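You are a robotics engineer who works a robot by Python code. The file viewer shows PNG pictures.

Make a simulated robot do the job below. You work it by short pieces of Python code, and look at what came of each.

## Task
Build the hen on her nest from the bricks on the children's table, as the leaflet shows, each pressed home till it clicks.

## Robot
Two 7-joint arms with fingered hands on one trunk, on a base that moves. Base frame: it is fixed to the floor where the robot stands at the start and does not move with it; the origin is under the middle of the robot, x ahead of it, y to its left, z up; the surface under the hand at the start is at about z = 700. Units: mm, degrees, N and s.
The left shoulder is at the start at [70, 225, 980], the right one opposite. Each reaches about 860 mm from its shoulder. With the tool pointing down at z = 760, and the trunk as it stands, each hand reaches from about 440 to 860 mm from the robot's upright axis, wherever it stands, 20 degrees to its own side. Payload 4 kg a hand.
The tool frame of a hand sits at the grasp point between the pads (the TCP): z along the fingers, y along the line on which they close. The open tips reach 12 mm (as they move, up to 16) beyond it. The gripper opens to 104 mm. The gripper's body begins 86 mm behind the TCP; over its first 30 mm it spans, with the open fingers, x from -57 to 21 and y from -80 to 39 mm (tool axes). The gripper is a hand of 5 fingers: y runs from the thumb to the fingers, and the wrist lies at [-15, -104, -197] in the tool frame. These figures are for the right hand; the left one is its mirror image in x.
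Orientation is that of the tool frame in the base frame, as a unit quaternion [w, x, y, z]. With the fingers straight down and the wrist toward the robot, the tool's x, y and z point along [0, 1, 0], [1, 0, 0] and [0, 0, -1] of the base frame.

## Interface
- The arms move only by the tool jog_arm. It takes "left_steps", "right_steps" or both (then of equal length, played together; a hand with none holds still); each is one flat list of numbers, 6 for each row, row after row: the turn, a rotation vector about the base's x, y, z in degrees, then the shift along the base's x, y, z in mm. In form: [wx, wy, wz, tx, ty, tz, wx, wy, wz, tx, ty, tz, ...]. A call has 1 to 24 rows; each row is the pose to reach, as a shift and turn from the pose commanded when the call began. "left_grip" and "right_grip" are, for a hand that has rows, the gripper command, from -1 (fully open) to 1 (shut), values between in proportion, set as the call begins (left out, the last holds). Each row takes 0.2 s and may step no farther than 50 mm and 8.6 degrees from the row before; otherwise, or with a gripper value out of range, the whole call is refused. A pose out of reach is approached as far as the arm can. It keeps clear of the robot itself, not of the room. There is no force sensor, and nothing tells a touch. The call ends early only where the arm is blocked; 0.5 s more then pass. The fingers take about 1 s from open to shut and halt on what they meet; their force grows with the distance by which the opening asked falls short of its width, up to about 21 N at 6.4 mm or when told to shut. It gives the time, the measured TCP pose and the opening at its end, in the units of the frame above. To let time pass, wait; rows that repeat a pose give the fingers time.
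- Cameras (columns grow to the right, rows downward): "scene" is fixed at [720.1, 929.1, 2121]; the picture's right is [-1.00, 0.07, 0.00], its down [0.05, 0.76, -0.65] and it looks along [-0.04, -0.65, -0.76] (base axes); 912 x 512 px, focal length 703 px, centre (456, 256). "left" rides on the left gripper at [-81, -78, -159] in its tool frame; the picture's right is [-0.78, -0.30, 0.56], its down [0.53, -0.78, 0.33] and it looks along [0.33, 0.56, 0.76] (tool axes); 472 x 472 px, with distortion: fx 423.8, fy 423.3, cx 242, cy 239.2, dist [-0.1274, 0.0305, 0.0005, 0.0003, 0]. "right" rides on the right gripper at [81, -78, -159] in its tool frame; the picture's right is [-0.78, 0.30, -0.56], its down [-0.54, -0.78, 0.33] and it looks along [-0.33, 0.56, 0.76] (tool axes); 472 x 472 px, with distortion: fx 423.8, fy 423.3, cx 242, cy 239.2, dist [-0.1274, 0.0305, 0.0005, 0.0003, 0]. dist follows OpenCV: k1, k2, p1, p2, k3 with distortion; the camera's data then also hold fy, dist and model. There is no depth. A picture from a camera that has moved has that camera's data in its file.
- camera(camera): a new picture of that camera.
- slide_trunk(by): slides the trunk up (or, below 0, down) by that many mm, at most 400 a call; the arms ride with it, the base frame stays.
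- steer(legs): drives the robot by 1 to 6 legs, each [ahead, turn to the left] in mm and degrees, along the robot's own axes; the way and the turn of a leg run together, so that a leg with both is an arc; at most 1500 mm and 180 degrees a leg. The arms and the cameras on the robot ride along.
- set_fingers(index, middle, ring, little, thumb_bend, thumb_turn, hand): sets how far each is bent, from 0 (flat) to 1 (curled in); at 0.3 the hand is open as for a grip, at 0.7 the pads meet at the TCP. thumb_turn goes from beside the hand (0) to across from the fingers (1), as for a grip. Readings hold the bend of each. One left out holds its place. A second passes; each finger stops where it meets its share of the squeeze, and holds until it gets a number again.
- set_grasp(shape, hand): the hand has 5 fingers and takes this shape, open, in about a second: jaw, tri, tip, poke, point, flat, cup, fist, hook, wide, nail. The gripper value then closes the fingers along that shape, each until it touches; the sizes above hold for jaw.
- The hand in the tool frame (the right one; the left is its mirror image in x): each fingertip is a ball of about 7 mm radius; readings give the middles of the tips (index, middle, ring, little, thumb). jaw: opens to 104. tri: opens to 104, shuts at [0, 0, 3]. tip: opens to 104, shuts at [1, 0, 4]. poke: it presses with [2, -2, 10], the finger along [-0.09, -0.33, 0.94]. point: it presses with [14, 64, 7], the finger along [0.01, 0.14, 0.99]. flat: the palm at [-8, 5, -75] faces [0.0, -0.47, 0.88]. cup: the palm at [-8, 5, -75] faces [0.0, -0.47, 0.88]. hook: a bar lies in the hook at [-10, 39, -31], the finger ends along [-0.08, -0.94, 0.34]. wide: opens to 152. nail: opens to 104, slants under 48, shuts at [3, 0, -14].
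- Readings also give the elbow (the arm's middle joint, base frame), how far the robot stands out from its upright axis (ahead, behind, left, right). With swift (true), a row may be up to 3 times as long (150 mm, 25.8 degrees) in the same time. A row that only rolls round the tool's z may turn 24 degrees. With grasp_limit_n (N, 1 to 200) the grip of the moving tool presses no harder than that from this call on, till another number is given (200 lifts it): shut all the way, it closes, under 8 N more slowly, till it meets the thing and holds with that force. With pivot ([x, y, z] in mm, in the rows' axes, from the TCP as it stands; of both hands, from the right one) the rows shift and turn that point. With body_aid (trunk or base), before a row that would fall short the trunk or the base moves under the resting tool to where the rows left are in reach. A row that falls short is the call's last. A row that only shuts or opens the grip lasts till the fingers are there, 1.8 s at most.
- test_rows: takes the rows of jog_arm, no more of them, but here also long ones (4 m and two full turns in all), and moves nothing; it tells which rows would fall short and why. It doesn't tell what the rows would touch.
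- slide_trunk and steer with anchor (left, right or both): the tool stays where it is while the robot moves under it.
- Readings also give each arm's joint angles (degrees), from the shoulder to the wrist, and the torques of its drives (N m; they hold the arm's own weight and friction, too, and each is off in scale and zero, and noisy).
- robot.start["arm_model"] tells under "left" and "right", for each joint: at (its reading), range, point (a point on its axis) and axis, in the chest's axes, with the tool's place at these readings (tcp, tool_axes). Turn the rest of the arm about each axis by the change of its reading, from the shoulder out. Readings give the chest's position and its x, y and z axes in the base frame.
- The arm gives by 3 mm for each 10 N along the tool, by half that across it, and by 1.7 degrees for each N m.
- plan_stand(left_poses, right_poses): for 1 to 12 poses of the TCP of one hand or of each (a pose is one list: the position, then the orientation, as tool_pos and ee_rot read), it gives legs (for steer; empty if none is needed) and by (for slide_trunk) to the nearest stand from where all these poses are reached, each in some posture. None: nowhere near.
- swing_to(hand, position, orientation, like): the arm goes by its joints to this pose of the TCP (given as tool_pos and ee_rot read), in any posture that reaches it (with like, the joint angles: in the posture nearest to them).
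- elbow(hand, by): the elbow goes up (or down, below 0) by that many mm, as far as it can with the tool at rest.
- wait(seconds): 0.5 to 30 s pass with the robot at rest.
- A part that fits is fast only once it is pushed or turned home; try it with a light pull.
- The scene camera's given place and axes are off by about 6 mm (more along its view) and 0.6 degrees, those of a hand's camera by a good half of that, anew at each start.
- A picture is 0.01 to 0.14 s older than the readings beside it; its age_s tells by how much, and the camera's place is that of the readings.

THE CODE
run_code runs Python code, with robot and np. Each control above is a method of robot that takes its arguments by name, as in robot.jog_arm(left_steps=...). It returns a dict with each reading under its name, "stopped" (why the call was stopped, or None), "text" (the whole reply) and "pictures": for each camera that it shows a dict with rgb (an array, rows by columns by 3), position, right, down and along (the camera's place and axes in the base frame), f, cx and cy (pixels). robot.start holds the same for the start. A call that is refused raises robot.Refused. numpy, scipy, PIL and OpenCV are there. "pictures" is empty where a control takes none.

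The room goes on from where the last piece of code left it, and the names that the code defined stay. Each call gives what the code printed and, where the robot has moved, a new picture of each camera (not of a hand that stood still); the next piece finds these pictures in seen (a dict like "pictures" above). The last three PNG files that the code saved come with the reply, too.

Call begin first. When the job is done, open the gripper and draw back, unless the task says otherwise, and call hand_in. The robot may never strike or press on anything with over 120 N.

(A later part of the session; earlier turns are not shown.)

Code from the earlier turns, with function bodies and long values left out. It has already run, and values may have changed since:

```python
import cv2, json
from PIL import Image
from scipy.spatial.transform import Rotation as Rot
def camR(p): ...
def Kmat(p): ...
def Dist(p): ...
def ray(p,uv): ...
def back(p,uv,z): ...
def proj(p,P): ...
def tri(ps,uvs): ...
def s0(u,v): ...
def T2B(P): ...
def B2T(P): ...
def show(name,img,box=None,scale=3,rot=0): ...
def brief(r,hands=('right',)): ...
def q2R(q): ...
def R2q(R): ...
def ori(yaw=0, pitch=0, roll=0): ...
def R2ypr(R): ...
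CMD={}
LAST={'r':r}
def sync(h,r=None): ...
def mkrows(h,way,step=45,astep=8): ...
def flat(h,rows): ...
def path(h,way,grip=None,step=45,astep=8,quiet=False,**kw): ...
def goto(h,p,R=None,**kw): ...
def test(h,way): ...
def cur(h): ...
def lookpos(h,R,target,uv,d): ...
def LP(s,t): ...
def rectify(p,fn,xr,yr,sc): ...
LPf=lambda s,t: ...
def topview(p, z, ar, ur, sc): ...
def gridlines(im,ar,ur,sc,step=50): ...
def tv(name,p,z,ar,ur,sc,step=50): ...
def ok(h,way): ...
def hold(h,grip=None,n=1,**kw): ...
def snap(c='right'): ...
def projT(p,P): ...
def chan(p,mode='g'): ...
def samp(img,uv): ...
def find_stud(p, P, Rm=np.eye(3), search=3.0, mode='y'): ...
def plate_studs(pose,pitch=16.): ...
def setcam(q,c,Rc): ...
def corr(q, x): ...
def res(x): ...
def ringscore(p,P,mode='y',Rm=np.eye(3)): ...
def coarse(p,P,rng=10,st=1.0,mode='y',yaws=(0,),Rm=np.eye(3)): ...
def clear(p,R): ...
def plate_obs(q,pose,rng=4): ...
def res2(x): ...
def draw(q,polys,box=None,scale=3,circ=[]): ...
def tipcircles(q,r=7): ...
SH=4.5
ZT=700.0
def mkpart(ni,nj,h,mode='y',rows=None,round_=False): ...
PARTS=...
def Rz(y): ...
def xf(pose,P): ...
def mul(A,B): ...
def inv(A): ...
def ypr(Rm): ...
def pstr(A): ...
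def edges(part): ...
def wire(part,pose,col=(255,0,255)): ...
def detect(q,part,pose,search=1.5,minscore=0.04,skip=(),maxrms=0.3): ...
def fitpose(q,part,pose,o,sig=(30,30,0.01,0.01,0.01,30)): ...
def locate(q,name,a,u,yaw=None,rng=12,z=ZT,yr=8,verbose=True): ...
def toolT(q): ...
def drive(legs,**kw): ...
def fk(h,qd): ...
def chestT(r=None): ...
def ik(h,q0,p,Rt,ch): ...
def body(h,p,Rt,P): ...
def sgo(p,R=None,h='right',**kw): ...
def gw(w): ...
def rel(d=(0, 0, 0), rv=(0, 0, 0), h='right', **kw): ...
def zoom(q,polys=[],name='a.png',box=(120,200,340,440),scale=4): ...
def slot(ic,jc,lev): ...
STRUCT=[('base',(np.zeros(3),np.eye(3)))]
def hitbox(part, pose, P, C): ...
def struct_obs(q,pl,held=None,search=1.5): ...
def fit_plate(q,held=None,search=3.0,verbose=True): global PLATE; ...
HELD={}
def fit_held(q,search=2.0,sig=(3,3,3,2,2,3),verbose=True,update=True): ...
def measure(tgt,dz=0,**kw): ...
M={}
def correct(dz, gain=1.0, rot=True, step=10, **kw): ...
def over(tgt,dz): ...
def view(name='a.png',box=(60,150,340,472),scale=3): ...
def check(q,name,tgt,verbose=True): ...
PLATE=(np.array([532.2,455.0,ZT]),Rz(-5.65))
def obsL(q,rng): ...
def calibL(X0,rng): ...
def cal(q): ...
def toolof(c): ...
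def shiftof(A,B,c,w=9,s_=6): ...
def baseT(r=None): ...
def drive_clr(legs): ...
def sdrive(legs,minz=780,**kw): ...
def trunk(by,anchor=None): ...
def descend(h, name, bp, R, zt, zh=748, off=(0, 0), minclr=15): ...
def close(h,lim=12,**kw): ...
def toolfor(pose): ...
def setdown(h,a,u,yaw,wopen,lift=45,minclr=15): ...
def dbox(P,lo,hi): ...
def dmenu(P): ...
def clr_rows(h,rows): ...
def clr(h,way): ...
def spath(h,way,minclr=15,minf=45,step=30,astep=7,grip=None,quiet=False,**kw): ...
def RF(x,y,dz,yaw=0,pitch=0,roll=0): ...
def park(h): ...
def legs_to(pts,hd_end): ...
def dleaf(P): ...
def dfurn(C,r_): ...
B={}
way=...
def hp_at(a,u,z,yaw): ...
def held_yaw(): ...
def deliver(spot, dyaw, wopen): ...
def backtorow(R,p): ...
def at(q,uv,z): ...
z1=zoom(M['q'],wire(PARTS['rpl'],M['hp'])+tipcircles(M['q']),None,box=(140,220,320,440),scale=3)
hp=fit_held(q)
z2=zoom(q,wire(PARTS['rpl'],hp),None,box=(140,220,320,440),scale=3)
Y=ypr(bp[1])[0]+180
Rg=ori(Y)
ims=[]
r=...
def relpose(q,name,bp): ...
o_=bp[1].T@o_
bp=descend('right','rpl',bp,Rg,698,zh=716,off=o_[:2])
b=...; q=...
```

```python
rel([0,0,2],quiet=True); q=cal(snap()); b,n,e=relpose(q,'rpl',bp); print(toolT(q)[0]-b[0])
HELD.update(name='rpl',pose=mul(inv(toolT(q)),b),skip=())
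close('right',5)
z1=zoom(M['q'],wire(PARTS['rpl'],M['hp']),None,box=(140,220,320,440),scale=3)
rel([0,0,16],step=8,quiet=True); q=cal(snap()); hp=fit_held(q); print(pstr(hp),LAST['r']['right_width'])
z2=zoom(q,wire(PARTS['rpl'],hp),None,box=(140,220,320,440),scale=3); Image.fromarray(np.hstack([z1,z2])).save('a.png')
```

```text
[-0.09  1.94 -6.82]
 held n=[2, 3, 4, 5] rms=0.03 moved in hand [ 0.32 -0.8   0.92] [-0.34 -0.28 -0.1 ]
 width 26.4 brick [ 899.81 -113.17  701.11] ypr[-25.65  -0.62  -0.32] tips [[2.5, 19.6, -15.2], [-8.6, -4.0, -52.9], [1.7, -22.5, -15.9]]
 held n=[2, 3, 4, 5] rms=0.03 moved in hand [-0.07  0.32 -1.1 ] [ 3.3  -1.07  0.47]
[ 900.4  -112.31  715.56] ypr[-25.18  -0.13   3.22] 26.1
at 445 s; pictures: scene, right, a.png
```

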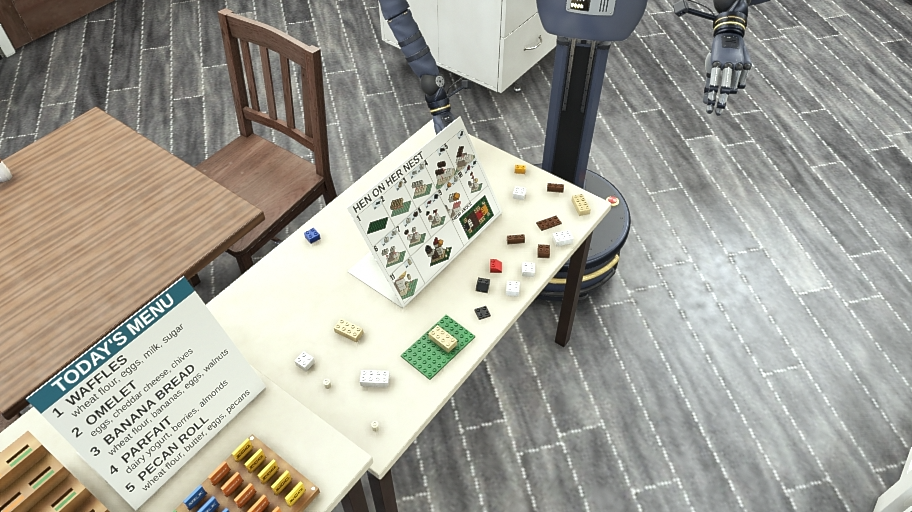

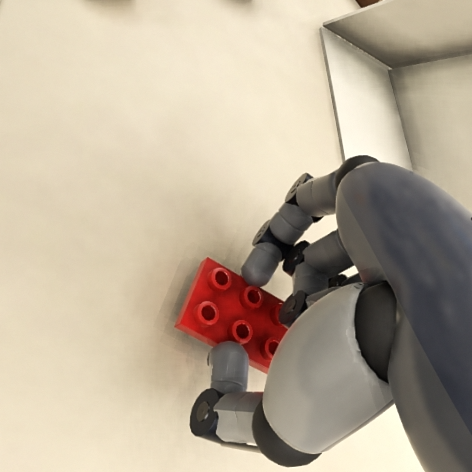

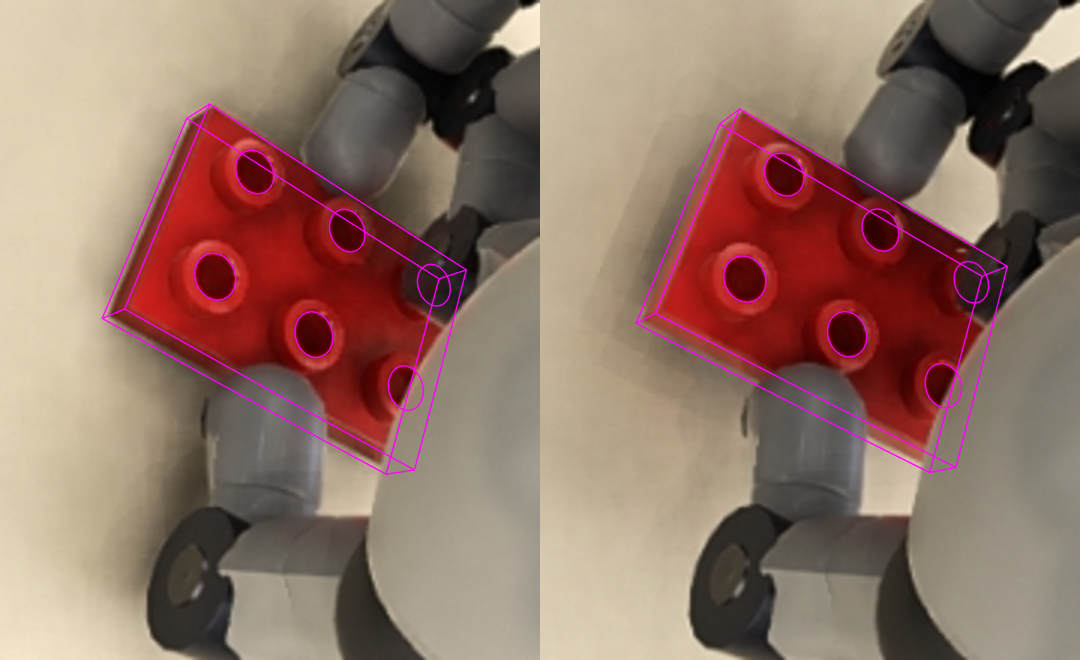

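```python
Rg=CMD['right'][1]
spath('right',[([899,-111,745],Rg),([780,-130,745],Rg),([630,-100,745],ori(150)),([598,-14,745],ori(150))],step=20,quiet=True)
q=cal(snap()); hp=fit_held(q); print(pstr(hp),LAST['r']['right_width'])
T=(np.array([598,-14,700.]),Rz(-30))
zoom(q,wire(PARTS['rpl'],T,(0,255,255))+wire(PARTS['rpl'],hp),box=(0,100,400,472),scale=2);
```

```text
held n=[2, 3, 4, 5] rms=0.02 moved in hand [-0.09  0.46 -0.79] [ 2.78 -1.04  0.22]
[598.31 -15.65 754.38] ypr[-29.17   0.36   5.93] 26.1
at 454 s; pictures: scene, right, a.png
```

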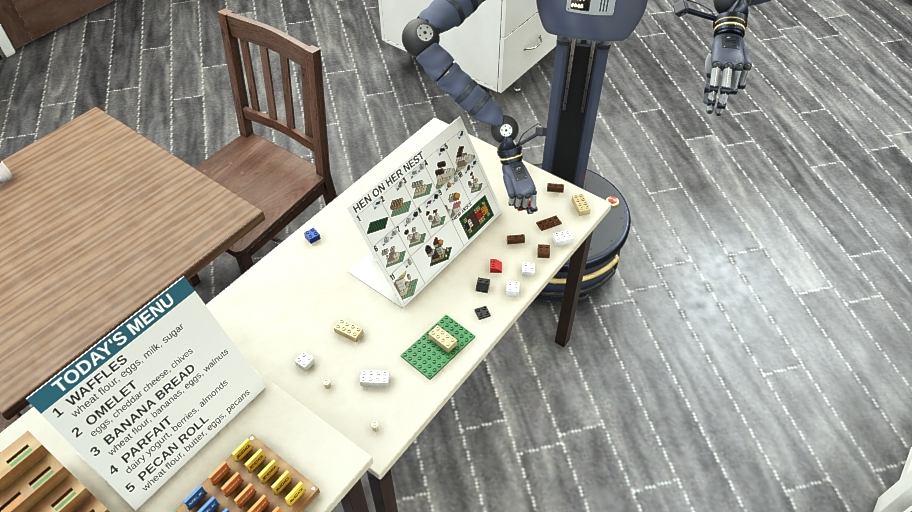

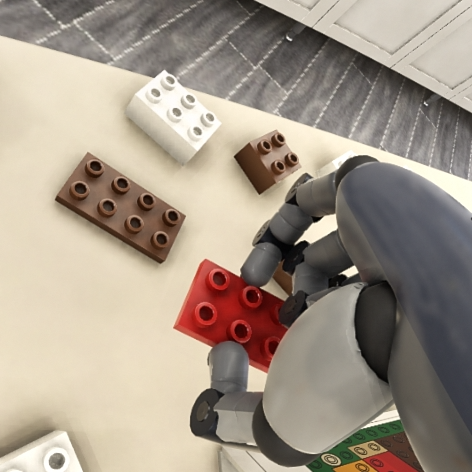

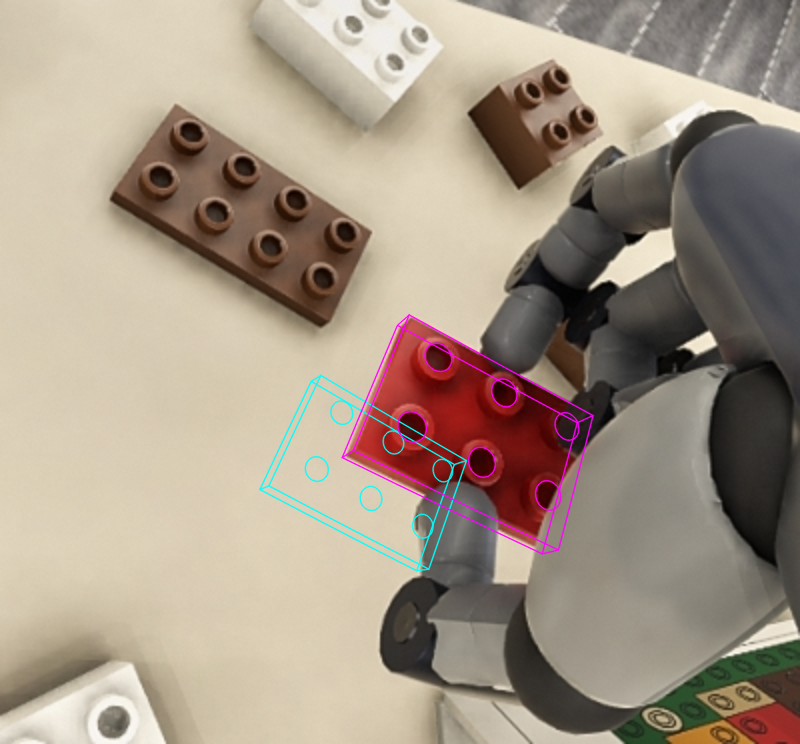

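```python
spath('right',[([600,-15,703],ori(150))],step=10,quiet=True)
q=cal(snap()); hp=fit_held(q); tz=toolT(q)[0][2]; print(pstr(hp),tz)
rel([0,0,694.5-tz],step=3,quiet=True); hold('right',gw(44)); rel([0,0,50],step=10,quiet=True)
q=cal(snap()); B['rpl']=locate(q,'rpl',600,-16,yaw=-30,rng=6)
spath('right',[([560,-20,830],ori(135))],quiet=True)
r=robot.set_grasp(shape='tri',hand='right'); LAST['r']=r
way=[([600,40,980],ori(120,10)),([660,130,1150],ori(116,25)),park('right')]
spath('right',way,step=35)
```

```text
clearance leaflet (-2.6, 21, 1, 2) furniture (129.3, 18, 1)
Traceback (most recent call last):
  File "code68", line 2, in <module>
    spath('right',[([600,-15,703],ori(150))],step=10,quiet=True)
    ~~~~~^^^^^^^^^^^^^^^^^^^^^^^^^^^^^^^^^^^^^^^^^^^^^^^^^^^^^^^
  File "code44", line 21, in spath
    if c[0]<minclr or f[0]<minf: print('clearance leaflet',c,'furniture',f); raise RuntimeError('too close')
                                                                             ^^^^^^^^^^^^^^^^^^^^^^^^^^^^^^^
RuntimeError: too close
at 454 s; pictures: scene
```

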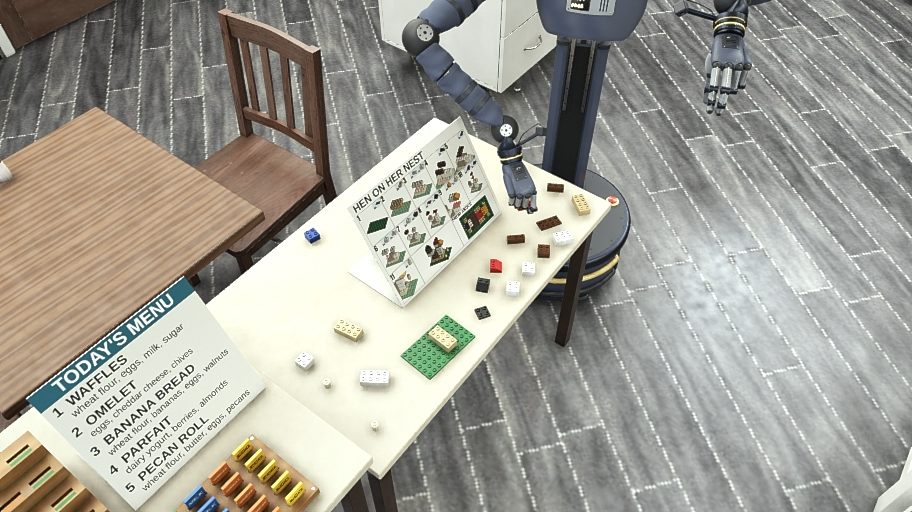

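```python
print(clr('right',[([598,-14,746],ori(150))]), B2T(LAST['r']['right_elbow']))
for a,u,y in ((595,-45,150),(590,-60,150),(588,-95,150),(597,-25,135),(595,-40,140)):
    print(a,u,y,clr('right',[([a,u,745],ori(y)),([a,u,694],ori(y))]))
def plan_view(items,extra=[],ar=(420,760),ur=(-230,330),sc=2.2):
    im=np.full((int((ar[1]-ar[0])*sc),int((ur[1]-ur[0])*sc),3),255,np.uint8)
    f=lambda P:np.c_[(ur[1]-P[:,1])*sc,(ar[1]-P[:,0])*sc].astype(np.int32)
    for k,(n,ps) in items.items():
        cv2.polylines(im,[f(xf(ps,edges(PARTS[n])[0]))],True,(0,0,0),1); c=f(ps[0][None])[0]; cv2.putText(im,k,(int(c[0])-18,int(c[1])+4),0,0.4,(200,0,0),1)
    for P,r_ in extra:
        c=f(np.array([P]))[0]; cv2.circle(im,(int(c[0]),int(c[1])),int(r_*sc),(0,0,255),1)
    return gridlines(im,ar,ur,sc)
KIND=dict(w22a='w22',w22b='w22',w22c='w22',b22='b22',tan3='tan',b13b='b13',bpl='bpl',oslope='oslope',w23='w23')
it={k:(n,B[k]) for k,n in KIND.items()}; it['rpl?']=('rpl',(np.array([595,-48,700]),Rz(-30)))
ex=[(np.array([595,-48,0])+Rz(-30)@[d,0,0],8) for d in(-45,-29,29,45)]
Image.fromarray(plan_view(it,ex)).save('a.png')
```

```text
((17.2, 21, 0, 1), (172.3, 18, 0)) [ 943.79  -27.04 1131.9 ]
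595 -45 150 ((12.3, 22, 4, 5), (120.3, 18, 4))
590 -60 150 ((18.8, 22, 4, 5), (120.3, 18, 4))
588 -95 150 ((23.1, 21, 0, 7), (120.3, 18, 6))
597 -25 135 ((14.2, 22, 4, 5), (120.3, 18, 4))
595 -40 140 ((17.6, 22, 4, 5), (120.3, 18, 4))
at 454 s; pictures: a.png
```

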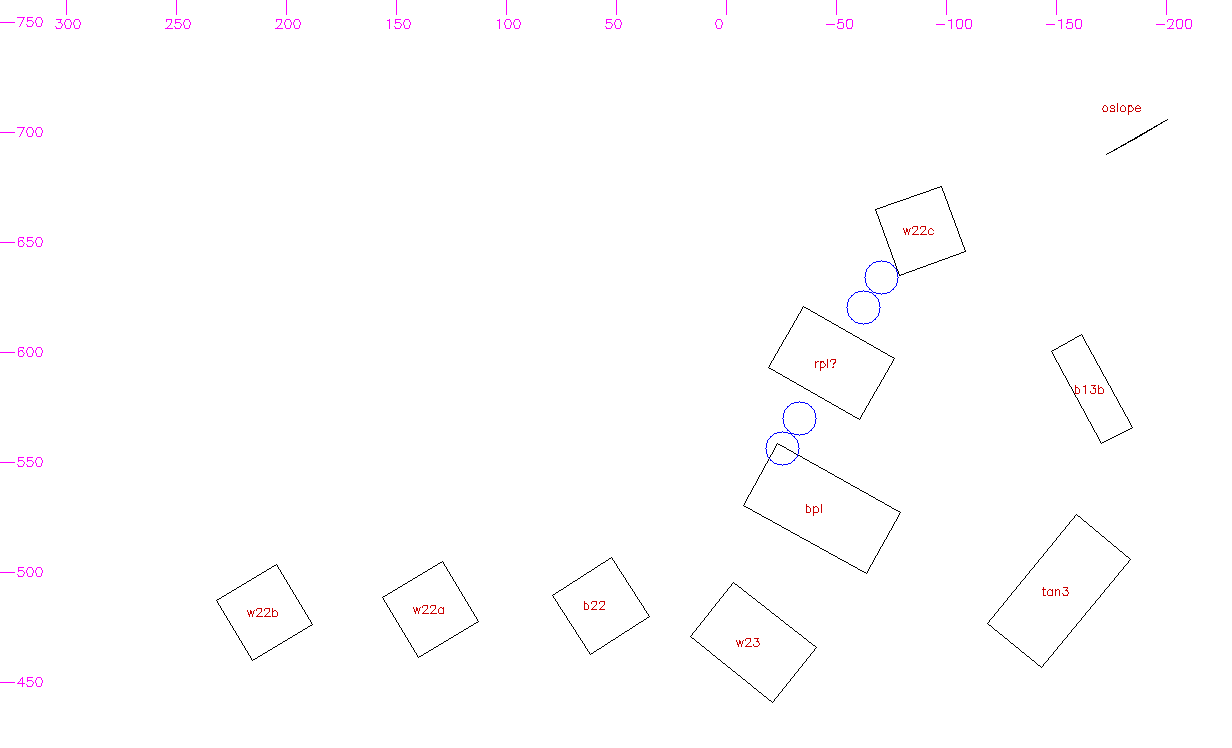

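```python
spath('right',[([585,-100,745],ori(140))],step=15,quiet=True)
spath('right',[([585,-100,703],ori(140))],step=10,quiet=True)
q=cal(snap()); hp=fit_held(q); tz=toolT(q)[0][2]; print(pstr(hp),tz)
rel([0,0,694.5-tz],step=3,quiet=True); hold('right',gw(44)); rel([0,0,50],step=10,quiet=True)
q=cal(snap()); B['rpl']=locate(q,'rpl',585,-100,yaw=-40,rng=6)
spath('right',[([540,-80,830],ori(125))],quiet=True)
r=robot.set_grasp(shape='tri',hand='right'); LAST['r']=r
way=[([560,20,980],ori(116,10)),([620,120,1150],ori(116,25)),park('right')]
spath('right',way,step=35)
```

```text
held n=[2, 3, 4, 5] rms=0.01 moved in hand [ 0.13  0.51 -0.63] [ 1.43 -1.3  -0.25]
[ 584.51 -101.3   709.41] ypr[-39.64   0.13   7.88] 704.1752490830577
rpl [ 584.47 -100.54  700.  ] ypr[-40.66   0.     0.  ] n=5/6 rms=0.07 sc=0.51
clr (98.1, 23, 0, 22) (272.8, 18, 0)
t=468.7 stop=None base=[225.0, -847.5, 75.1] chestz=1226.5
 right: T[ 699.1  153.9 1218.2] ypr=[115.6  24.9  -0.1] w=97.2 q=[103.6, 63.0, -82.3, 115.1, 53.7, -68.2, 57.8]
  elbow [1082.46  -69.3  1268.5 ]
at 469 s; pictures: scene, right
```

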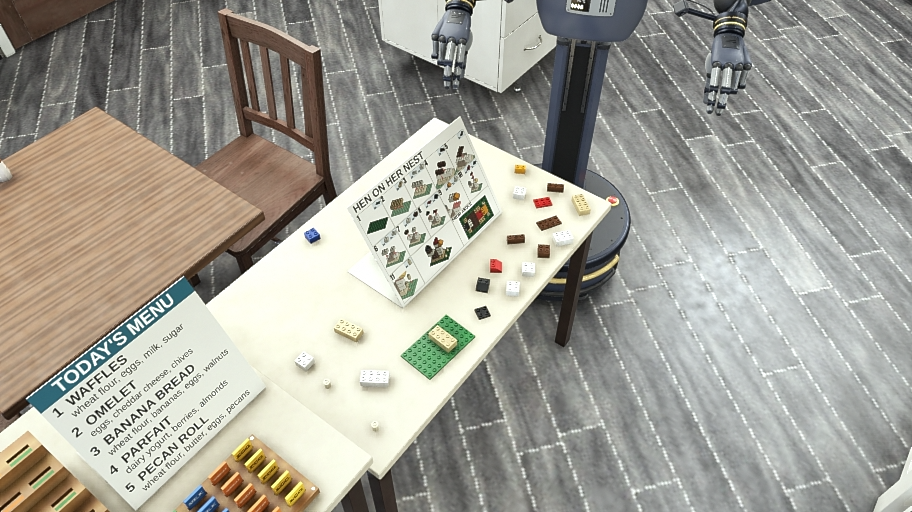

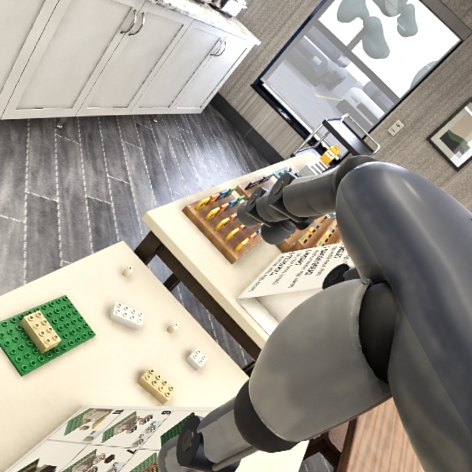

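```python
sdrive([[-90,0],[0,-115.7]])
c,hd=baseT(); sdrive([[-(c[0]-105),0],[0,90-hd]])
sdrive(legs_to([(105,470)],5))
brief(LAST['r'],('left','right'))
```

```text
{'leaf': 226, 'lowest_over_table': 1185, 'over_counter': 9999, 'legs': 106, 'end': (760, -579, -0.1)}
stop None base T [ 758.75 -580.12] hd 0.2
{'leaf': 337, 'lowest_over_table': 1188, 'over_counter': 9999, 'legs': 91, 'end': (105, -582, 90.0)}
stop None base T [  92.69 -577.85] hd 89.9
{'leaf': 248, 'lowest_over_table': 1178, 'over_counter': 1187, 'legs': 83, 'end': (105, 470, 5.0)}
stop None base T [110.96 497.84] hd 4.3
t=494.1 stop=None base=[407.7, 306.5, -36.2] chestz=1225.8
 left: T[ 681.2  804.1 1222.7] ypr=[ 4.3 25.3 -0.1] w=84.0 q=[-36.8, 121.9, 50.1, 116.5, 59.1, -51.6, 71.4]
 right: T[ 725.2  277.9 1218.2] ypr=[ 4.  25.1 -0.1] w=97.2 q=[103.2, 62.9, -82.0, 115.0, 53.5, -68.2, 57.8]
at 494 s; pictures: scene, right, left
```

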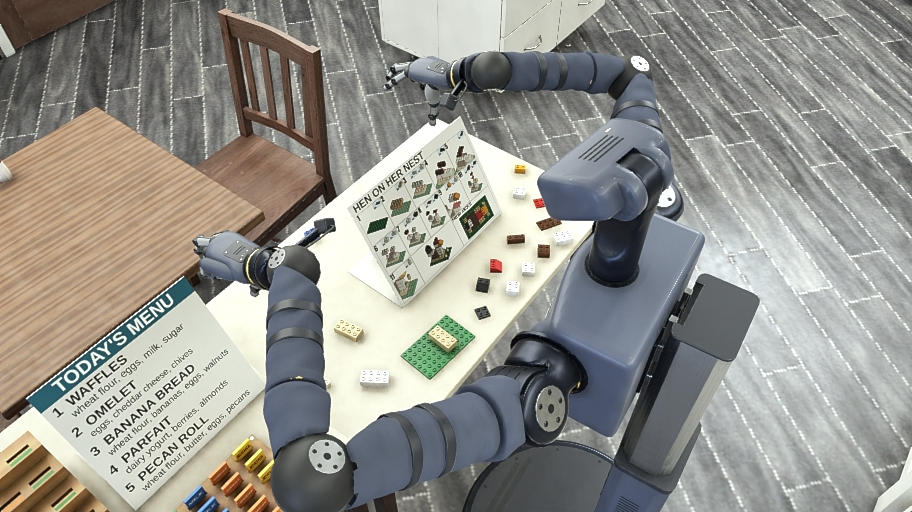

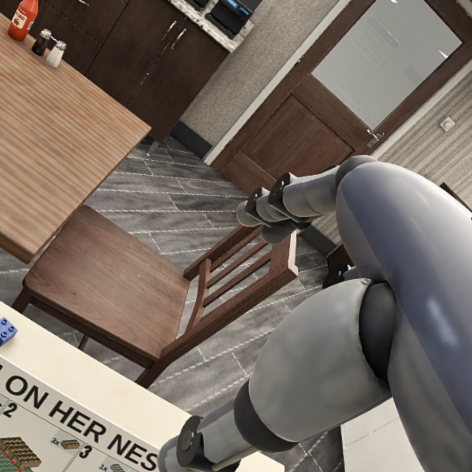

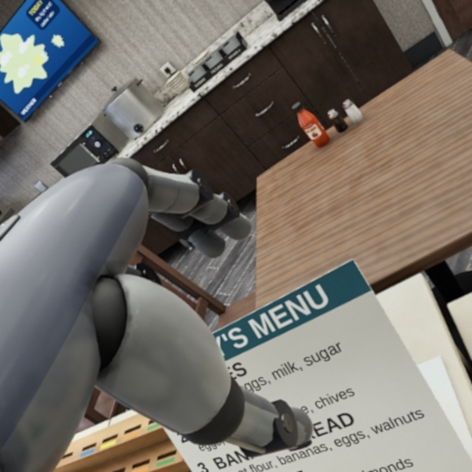

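```python
trunk(-40)
def fmt(e): return f"xy({e[0][0]:.2f},{e[0][1]:.2f}) dz={e[0][2]:.2f} ypr{np.round(ypr(e[1]),1)}"
def measure(tgt,verbose=True,**kw):
    h=HELD.get('hand','right')
    q=cal(snap(h)); pv=HELD['pose']; hp=fit_held(q,verbose=False,**kw); pl=fit_plate(q,(PARTS[HELD['name']],hp),verbose=False)
    T=mul(pl,tgt); e=mul(inv(T),hp); df=toolT(q)[0]-cur(h)
    n=len(detect(q,PARTS[HELD['name']],hp,search=1.0,skip=HELD.get('skip',())))
    if verbose: print(f" {fmt(e)} n={n} defl{np.round(df,1)} slip{np.round(HELD['pose'][0]-pv[0],1)} plate{np.round(pl[0][:2]-PLATE[0][:2],1)}{ypr(pl[1])[0]:.1f}")
    M.update(q=q,hp=hp,pl=pl,T=T,e=e,df=df,n=n); return e
def correct(dz,off=(0,0),gain=1.0,rot=True,step=10,**kw):
    T=M['T']; hp=M['hp']; tl=toolT(M['q'])
    want=(T[0]+T[1]@[off[0],off[1],0]+[0,0,dz],T[1] if rot else hp[1])
    nt=mul(want,mul(inv(hp),tl))
    d=nt[0]-tl[0]; rv=np.degrees(Rot.from_matrix(nt[1]@tl[1].T).as_rotvec())
    if np.linalg.norm(d[:2])>12 or np.linalg.norm(rv)>10: raise RuntimeError(f'large correction {d} {rv}')
    d[:2]*=gain
    return rel(d,rv*gain,h=HELD.get('hand','right'),step=step,quiet=True,**kw)
def over(tgt,dz,off=(0,0)):
    T=mul(PLATE,tgt); return toolfor((T[0]+T[1]@[off[0],off[1],0]+[0,0,dz],T[1]))
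def approach(tgt,off=(0,0),top=30,tol=0.55):
    h=HELD.get('hand','right')
    measure(tgt)
    if np.any(off):
        correct(top,off); e=measure(tgt)
        if np.linalg.norm(e[0][:2]-off)>0.8: correct(top,off,0.8); measure(tgt)
    correct(12,off,step=6); measure(tgt)
    correct(7.5,np.array(off)*0.1,0.9,step=4); e=measure(tgt)
    for k in range(4):
        if np.hypot(*e[0][:2])<tol and abs(ypr(e[1])[0])<1.0: break
        correct(7,(0,0),0.7,step=4); e=measure(tgt)
    M['df0']=M['df'].copy()
    for k in range(4):
        rel([-0.5*(M['hp'][0]-M['T'][0])[0],-0.5*(M['hp'][0]-M['T'][0])[1],-min(2.5,max(1.2,e[0][2]-3.5))],h=h,quiet=True); e=measure(tgt)
        if e[0][2]<3.9: break
    return e
def pressin(tgt,maxdef=15,extra=2):
    h=HELD.get('hand','right'); hold(h,1,grasp_limit_n=200); done=0
    while True:
        rel([0,0,-2],h=h,quiet=True); e=measure(tgt)
        if e[0][2]<0.45: done+=1
        if done>extra or M['df'][2]-M['df0'][2]>maxdef: break
    return e
def release(tgt,w,lift=35,add=True):
    h=HELD.get('hand','right')
    rel([0,0,max(0,M['df'][2]-M['df0'][2]-1)],h=h,step=4,quiet=True)
    hold(h,gw(w)); rel([0,0,lift],h=h,step=10,quiet=True)
    e=check(cal(snap(h)),HELD['name'],tgt)
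    if add: STRUCT.append((HELD['name'],tgt))
    return e
Rg=ori(8)
spath('right',[([690,400,1080],ori(8,15)),([680,520,900],Rg),([715,540,790],Rg)],grip=gw(84))
q=cal(snap()); bp=locate(q,'tan',730.7,549.4,yaw=8,rng=8)
bp=descend('right','tan',bp,Rg,717.5); close('right',15)
```

```text
clr (61.4, 3, 18, 21) (202.1, 15, 20)
t=502.5 stop=None base=[407.7, 306.5, -36.2] chestz=1185.7
 right: T[715.4 540.4 789.1] ypr=[ 8. -0.  0.] w=82.8 q=[71.5, 15.1, -99.2, 79.4, 36.2, -61.4, 79.4]
  elbow [ 504.37  235.09 1080.7 ]
tan [731.86 551.08 700.  ] ypr[8.09 0.   0.  ] n=8/8 rms=0.04 sc=0.57
tan [731.24 550.71 700.  ] ypr[ 8.07 -0.   -0.  ] n=8/8 rms=0.08 sc=0.59
tan [730.35 550.14 700.  ] ypr[7.98 0.   0.  ] n=8/8 rms=0.15 sc=0.66
 last correction [-1.56  0.28 -1.95]
tan [731.01 550.95 700.  ] ypr[ 8.03  0.   -0.  ] n=8/8 rms=0.08 sc=0.68
 tool-brick [-0.3   0.06 18.54]
 held n=[0, 1, 2, 3, 4, 5, 6, 7] rms=0.06 moved in hand [ 1.03 -0.03 -0.1 ] [-1.07 -0.31 -0.22]
 width 59.4 brick [732.18 550.72 700.19] ypr[ 7.8  -0.16 -1.1 ] tips [[7.7, 37.7, 3.7], [-9.2, 38.0, 3.7], [0.1, -36.5, 2.5]]
at 507 s; pictures: scene, right, left
```

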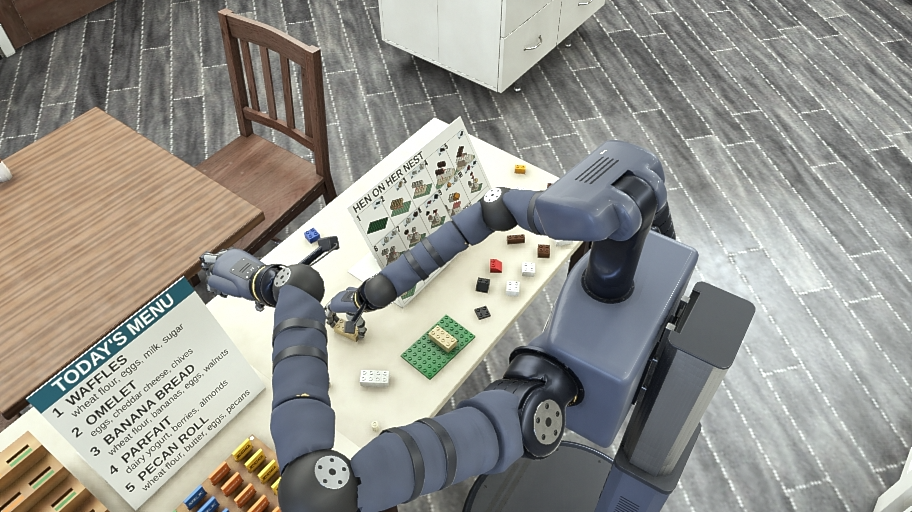

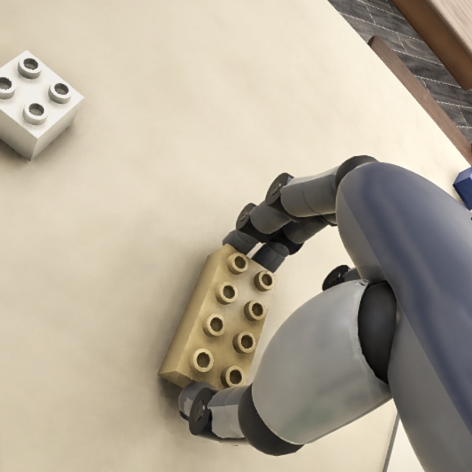

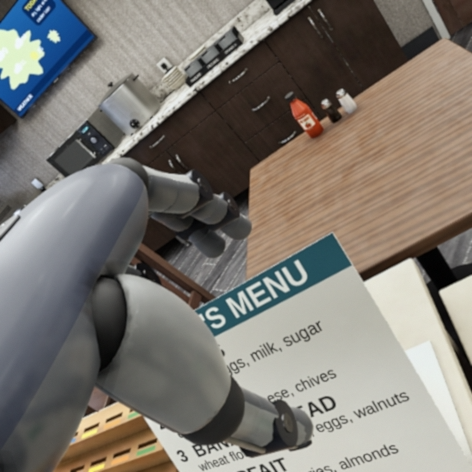

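```python
tgt=slot(3.5,2.5,0)
rel([0,0,50],step=12,quiet=True)
spath('right',[over(tgt,55,(0,2))],step=25)
e=approach(tgt,off=(0,2))
```

```text
clr (51.0, 3, 2, 9) (186.4, 15, 0)
t=510.7 stop=None base=[407.7, 306.5, -36.2] chestz=1187.3
 right: T[530.9 472.1 781.8] ypr=[-5.4 -0.3  1.1] w=58.1 q=[63.3, 27.5, -104.4, 118.3, 20.6, -90.4, 110.3]
  elbow [ 468.74  161.78 1044.4 ]
 xy(-0.88,1.05) dz=55.56 ypr[ 0.3 -0.2  0.3] n=8 defl[-1.8 -0.5  1.2] slip[0.1 0.  0.1] plate[-1.   0.5]-5.7
 xy(0.44,2.00) dz=29.11 ypr[-0.1  0.1 -0. ] n=8 defl[ 0.6 -1.  -0.3] slip[-0.1  0.   0.1] plate[ 1.  -0.1]-5.6
 xy(0.59,2.39) dz=10.88 ypr[-0.2  0.   0.3] n=8 defl[-0.2 -0.4 -1.4] slip[0.  0.  0.1] plate[-0.4  0.2]-5.6
 xy(-0.04,0.36) dz=7.56 ypr[ 0.4 -0.3  1.2] n=8 defl[-0.4  0.1 -0.9] slip[0.4 0.1 0.1] plate[-0.3  1.1]-5.7
 xy(-0.81,-0.20) dz=5.03 ypr[ 0.3 -0.2  1.2] n=8 defl[-0.7 -1.4 -1.1] slip[-0.  0.  0.] plate[ 0.2 -0.1]-5.7
 xy(-0.16,0.40) dz=4.15 ypr[ 0.4 -0.4  0.7] n=8 defl[ 0.2 -0.7 -0.4] slip[-0.1 -0.  -0.2] plate[ 0.8 -0.1]-5.7
 xy(-0.05,-0.10) dz=3.69 ypr[ 0.1 -0.2  1.1] n=8 defl[-1.6 -1.   1.1] slip[ 0.2 -0.  -0.1] plate[-0.9  0.2]-5.7
at 515 s; pictures: scene, right
```

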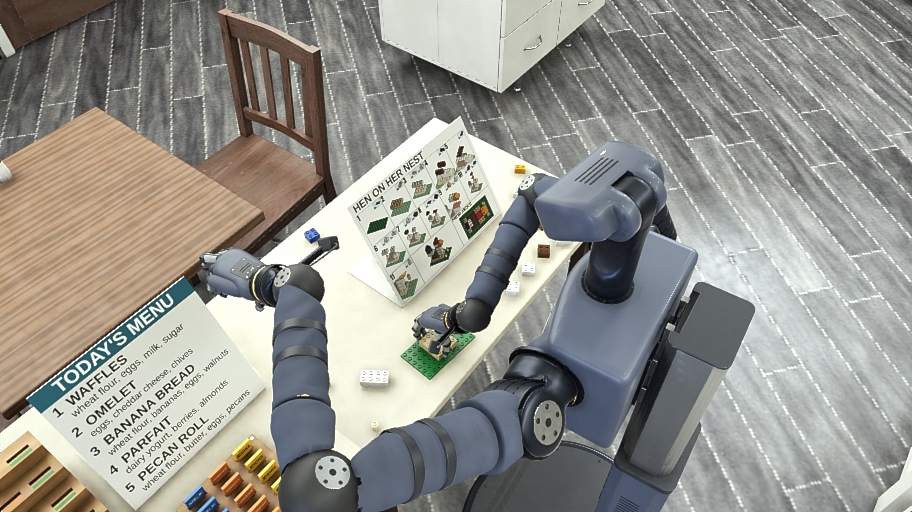

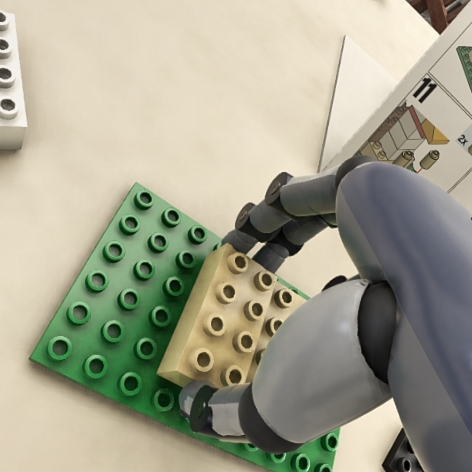

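```python
e=pressin(tgt,maxdef=17)
if e[0][2]<0.45: release(tgt,80)
```

```text
xy(0.14,-0.30) dz=3.12 ypr[0.  0.1 0.5] n=8 defl[-0.9  0.3  1.6] slip[-0.5  0.4  0.1] plate[0.  1.2]-5.5
 xy(-0.08,-0.07) dz=3.21 ypr[0.1 0.3 0. ] n=8 defl[-1.3  0.1  2.8] slip[-0.2 -0.5 -0.7] plate[-0.6  0.6]-5.4
 xy(0.01,-0.16) dz=2.94 ypr[ 0.   0.2 -0.5] n=8 defl[-1.1  0.4  4.4] slip[-0.4 -0.2 -0.2] plate[-0.7  0.6]-5.5
 xy(-0.02,-0.15) dz=2.87 ypr[ 0.   0.1 -0.6] n=8 defl[-1.3  0.6  6.5] slip[ 0.  -0.3 -0.4] plate[-1.1  0.8]-5.5
 xy(-0.01,-0.12) dz=2.73 ypr[ 0.1  0.1 -0.6] n=8 defl[-1.   0.6  8. ] slip[-0.1 -0.2 -0.4] plate[-1.1  0.8]-5.5
 xy(0.07,-0.15) dz=-0.12 ypr[ 0.  -0.1 -0.3] n=8 defl[-1.2 -0.1  6.6] slip[0.3 0.  0.1] plate[-1.3  0.4]-5.4
 xy(0.06,-0.15) dz=-0.13 ypr[ 0.  -0.  -0.3] n=8 defl[-1.2 -0.2  8.5] slip[-0.  -0.  -0.2] plate[-1.3  0.4]-5.4
 xy(0.25,-0.24) dz=-0.35 ypr[ 0.1 -0.2 -0.2] n=8 defl[-0.6  0.   9.7] slip[-0.2  0.1 -0.1] plate[-0.7  0.5]-5.5
 plate [531.68 455.94 700.43] ypr[-5.37  0.06  0.04] n=25 rms=0.10
 tan n=8 rms=0.04 free [-0.15  0.01  0.22] ypr[-0.01  0.14 -0.26] | on studs rms=0.05 [-0.03 -0.02  0.07] ypr[ 0.04 -0.01 -0.17]
at 523 s; pictures: scene, right
```

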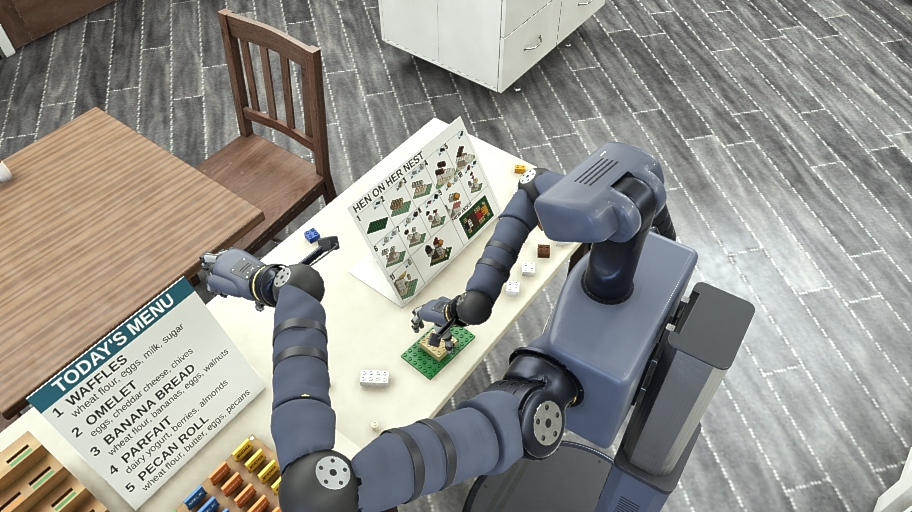

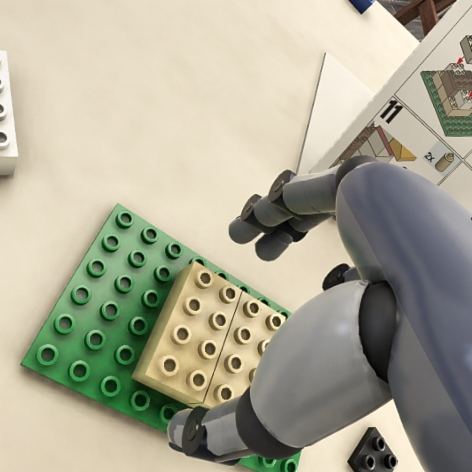

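```python
def upd_plate():
    global PLATE
    pl=M['pl']; PLATE=(np.r_[(pl[0][:2]*0.6+PLATE[0][:2]*0.4) if np.linalg.norm(pl[0][:2]-PLATE[0][:2])<2 else pl[0][:2],ZT],Rz(ypr(pl[1])[0]))
upd_plate()
def ztop():
    return max(mul(PLATE,lp)[0][2]+PARTS[n]['h']+SH for n,lp in STRUCT)
def near(y,ref,per=180): return (y-ref+per/2)%per-per/2+ref
def goto_pick(name,bp,yaw,w,via=[],zc=None,R=None):
    zc=zc or max(ztop()+45,785); c=cur('right'); Rg=ori(yaw) if R is None else R
    way=[(np.r_[c[:2],max(zc,c[2])],None)]+via+[(np.r_[bp[0][:2],zc],Rg),(np.r_[bp[0][:2],765],Rg)]
    if zc-c[2]>1: spath('right',way[:1],step=15,quiet=True)
    spath('right',way[1:],grip=gw(w),quiet=True)
    q=cal(snap()); b=locate(q,name,*bp[0][:2],yaw=ypr(bp[1])[0],rng=7)
    return b
def carry(tgt,dz=45,off=(0,0),via=[],zc=None):
    zc=zc or max(ztop()+50,785); c=cur('right')
    path('right',[(c+[0,0,24],None)],step=8,quiet=True)
    p,R=over(tgt,dz,off); zc=max(zc,p[2])
    spath('right',[(np.r_[c[:2],zc],None)]+via+[(np.r_[p[:2],zc],R),(p,R)],step=25,quiet=True)
def rekey(bp,yaw): return (bp[0],Rz(yaw))
bp=rekey(B['tan3'],near(ypr(B['tan3'][1])[0],0)); Y=ypr(bp[1])[0]
bp=goto_pick('tan',bp,Y,84)
bp=descend('right','tan',bp,ori(ypr(bp[1])[0]),717.5); close('right',15)
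tgt=slot(1.5,2.5,0)
carry(tgt,50,(0,2))
e=approach(tgt,off=(0,2))
```

```text
tan [ 491.65 -150.49  700.  ] ypr[-39.27   0.     0.  ] n=8/8 rms=0.06 sc=0.60
tan [ 492.05 -150.99  700.  ] ypr[-39.28  -0.    -0.  ] n=8/8 rms=0.04 sc=0.57
tan [ 492.15 -151.63  700.  ] ypr[-39.32   0.    -0.  ] n=8/8 rms=0.05 sc=0.63
 last correction [-0.15 -0.52 -3.78]
tan [ 491.46 -151.45  700.  ] ypr[-39.31  -0.    -0.  ] n=8/8 rms=0.07 sc=0.62
 tool-brick [ 0.14  0.64 17.33]
 held n=[0, 1, 2, 3, 4, 5, 6, 7] rms=0.06 moved in hand [-0.77  0.91  0.33] [-0.01  0.19 -0.03]
 width 60.1 brick [ 490.35 -150.48  700.52] ypr[-39.33   0.14  -0.21] tips [[9.6, 35.7, 3.6], [-9.7, 36.7, 4.3], [-0.6, -39.3, 3.7]]
 xy(-1.12,0.63) dz=48.10 ypr[-0.1 -0.5  0.4] n=8 defl[-2.  -1.6 -0.4] slip[-0.2  1.   0.4] plate[ 0.2 -0.6]-5.4
 xy(0.38,2.80) dz=30.23 ypr[0.4 0.5 0. ] n=8 defl[-1.3 -0.2 -1.3] slip[ 0.  -0.1 -0.1] plate[0.  0.1]-5.5
 xy(-0.72,2.95) dz=29.78 ypr[-0.1 -0.2  0. ] n=8 defl[-2.5  0.4 -1.3] slip[-0.   0.   0.1] plate[-0.2 -0.1]-5.4
 xy(0.82,1.21) dz=12.21 ypr[-0.2  0.2  0.3] n=8 defl[-1.1  0.2 -0.1] slip[ 0.1 -0.1 -0.1] plate[0.3 0.6]-5.4
 xy(-0.29,-0.29) dz=7.58 ypr[-0.6  0.1 -0.4] n=8 defl[-1.8 -0.5 -0.4] slip[0.2 0.  0.1] plate[-0.1  0.6]-5.4
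 xy(-0.09,-0.33) dz=5.32 ypr[-0.6  0.2 -0.4] n=8 defl[-1.7 -1.2 -0. ] slip[ 0. -0. -0.] plate[0.  0.1]-5.4
 xy(-0.22,0.25) dz=3.50 ypr[-0.6  0.1 -0.7] n=8 defl[-2.6 -0.6 -0.6] slip[-0.2  0.1  0.2] plate[-0.8  0.1]-5.5
at 546 s; pictures: scene, right
```

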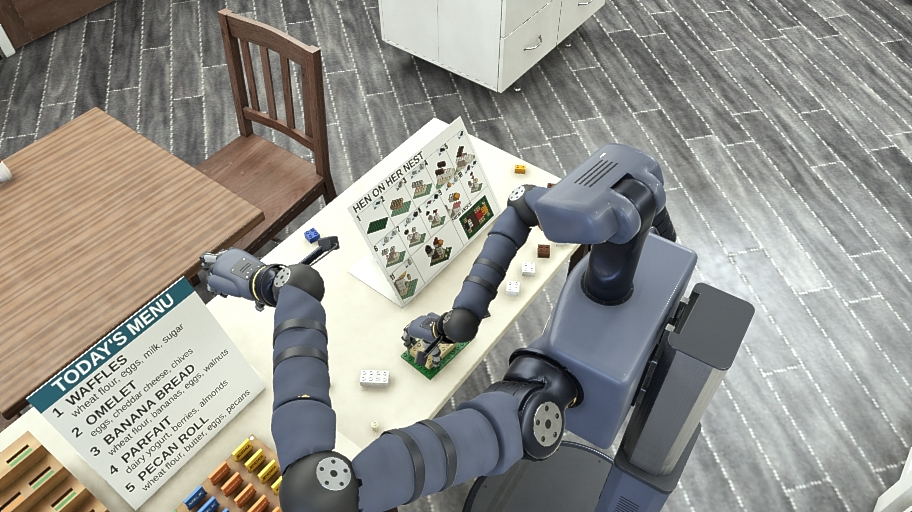

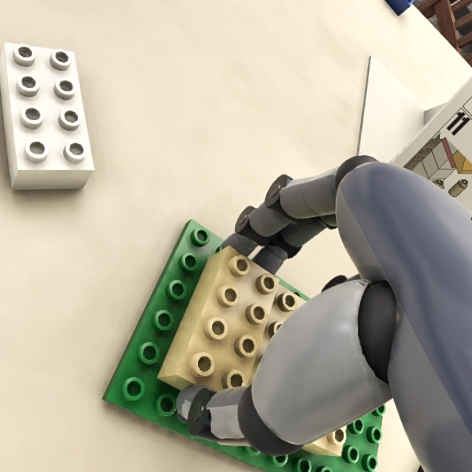

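```python
e=pressin(tgt,maxdef=17)
if e[0][2]<0.45:
    release(tgt,80,lift=50); upd_plate()
    q=M['q']; B['w24']=locate(q,'w24',592,612,rng=12)
```

```text
xy(-0.30,0.51) dz=3.51 ypr[-0.3 -0.1 -1.1] n=8 defl[-2.5 -0.4  1.1] slip[ 0.  -0.2 -0.3] plate[-0.8  0. ]-5.5
 xy(-0.44,0.71) dz=3.76 ypr[-0.3 -0.1 -0.8] n=7 defl[-1.3 -0.3  2.6] slip[ 0.1 -0.3 -0.6] plate[0.3 0. ]-5.4
 xy(-0.67,0.89) dz=4.11 ypr[-0.2  0.3 -0.5] n=7 defl[-0.9 -0.3  4.3] slip[ 0.1 -0.6 -0.5] plate[0.3 0.1]-5.4
 xy(-0.26,0.62) dz=3.55 ypr[ 0.2 -0.  -0.7] n=8 defl[-0.7 -0.5  6.7] slip[-0.6  0.4  0.2] plate[ 0.8 -0.6]-5.2
 xy(-0.15,0.70) dz=3.44 ypr[ 0.4 -0.3 -0.7] n=8 defl[-0.3 -0.2  7.6] slip[-0.1 -0.  -0.3] plate[ 0.9 -0.3]-5.4
 xy(-0.11,0.68) dz=3.37 ypr[ 0.5 -0.3 -0.7] n=8 defl[-0.2  0.1  9.2] slip[-0.2 -0.2 -0.3] plate[ 0.8 -0.2]-5.4
 xy(-0.07,0.66) dz=3.35 ypr[ 0.6 -0.2 -0.8] n=8 defl[-0.6  0.1 10.7] slip[-0.3 -0.3 -0.4] plate[ 0.2 -0.5]-5.4
 xy(-0.13,0.69) dz=3.42 ypr[ 0.7 -0.2 -0.8] n=8 defl[ 0.1  0.8 12.5] slip[-0.2 -0.4 -0.8] plate[0.6 0.1]-5.3
 xy(0.01,0.62) dz=3.31 ypr[ 0.8 -0.4 -0.8] n=8 defl[-0.2  0.5 13.4] slip[-0.1 -0.1 -0.7] plate[-0.1 -0.2]-5.4
 xy(-0.10,0.78) dz=3.44 ypr[ 0.7 -0.2 -0.6] n=8 defl[-0.2  1.1 13.5] slip[-0.1 -0.2 -2.2] plate[-0.   0.1]-5.3
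 xy(-0.08,0.78) dz=3.42 ypr[ 0.8 -0.2 -0.7] n=8 defl[-0.   1.3 15.4] slip[-0.1 -0.2 -0.1] plate[-0.1  0.2]-5.3
 xy(-0.41,1.08) dz=3.90 ypr[ 0.7  0.  -0.5] n=7 defl[-0.   1.4 17.3] slip[ 0.2 -0.3 -0.6] plate[-0.1  0.3]-5.3
at 552 s; pictures: scene, right, left
```

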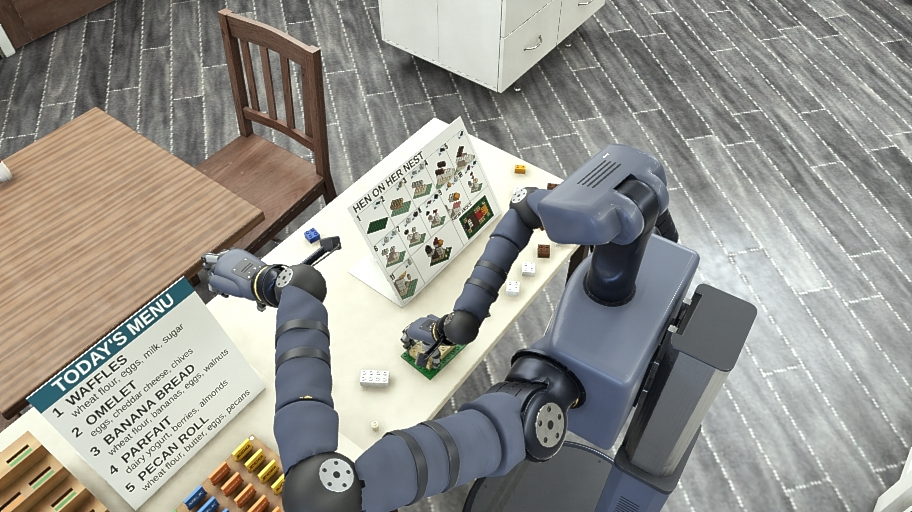

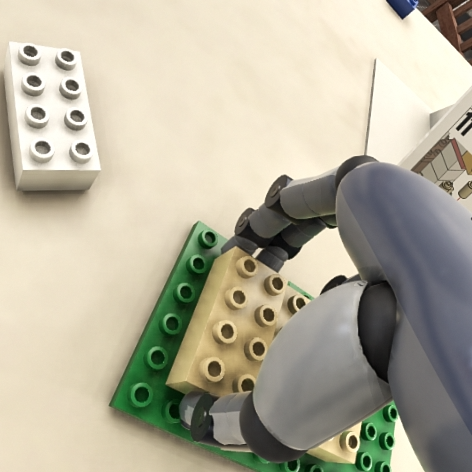

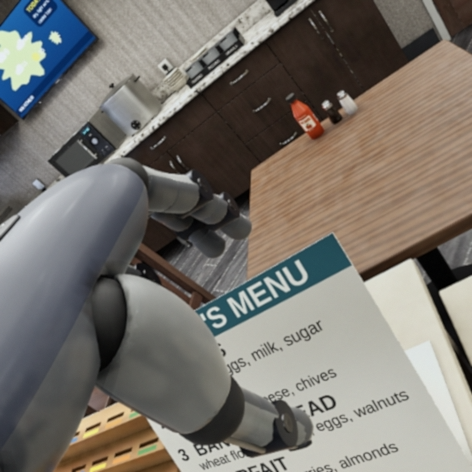

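```python
rel([0,0,M['df'][2]-M['df0'][2]-1],step=4,quiet=True); e=measure(tgt)
hold('right',gw(78)); e=measure(tgt)
print('tool above brick',(toolT(M['q'])[0]-M['hp'][0]))
view(box=(100,200,340,460));
```

```text
xy(-0.15,0.80) dz=3.51 ypr[ 0.6 -0.1 -0.7] n=8 defl[-1.6  0.   1.8] slip[0.9 1.1 2.1] plate[-0.8 -0.2]-5.3
 xy(-0.29,1.05) dz=3.66 ypr[ 0.4 -0.2 -0.2] n=8 defl[-2.1  0.2 -0.5] slip[ 0.9  0.5 -3.2] plate[-0.6  0.6]-5.2
tool above brick [0.98 0.1  9.71]
at 555 s; pictures: scene, right, a.png
```

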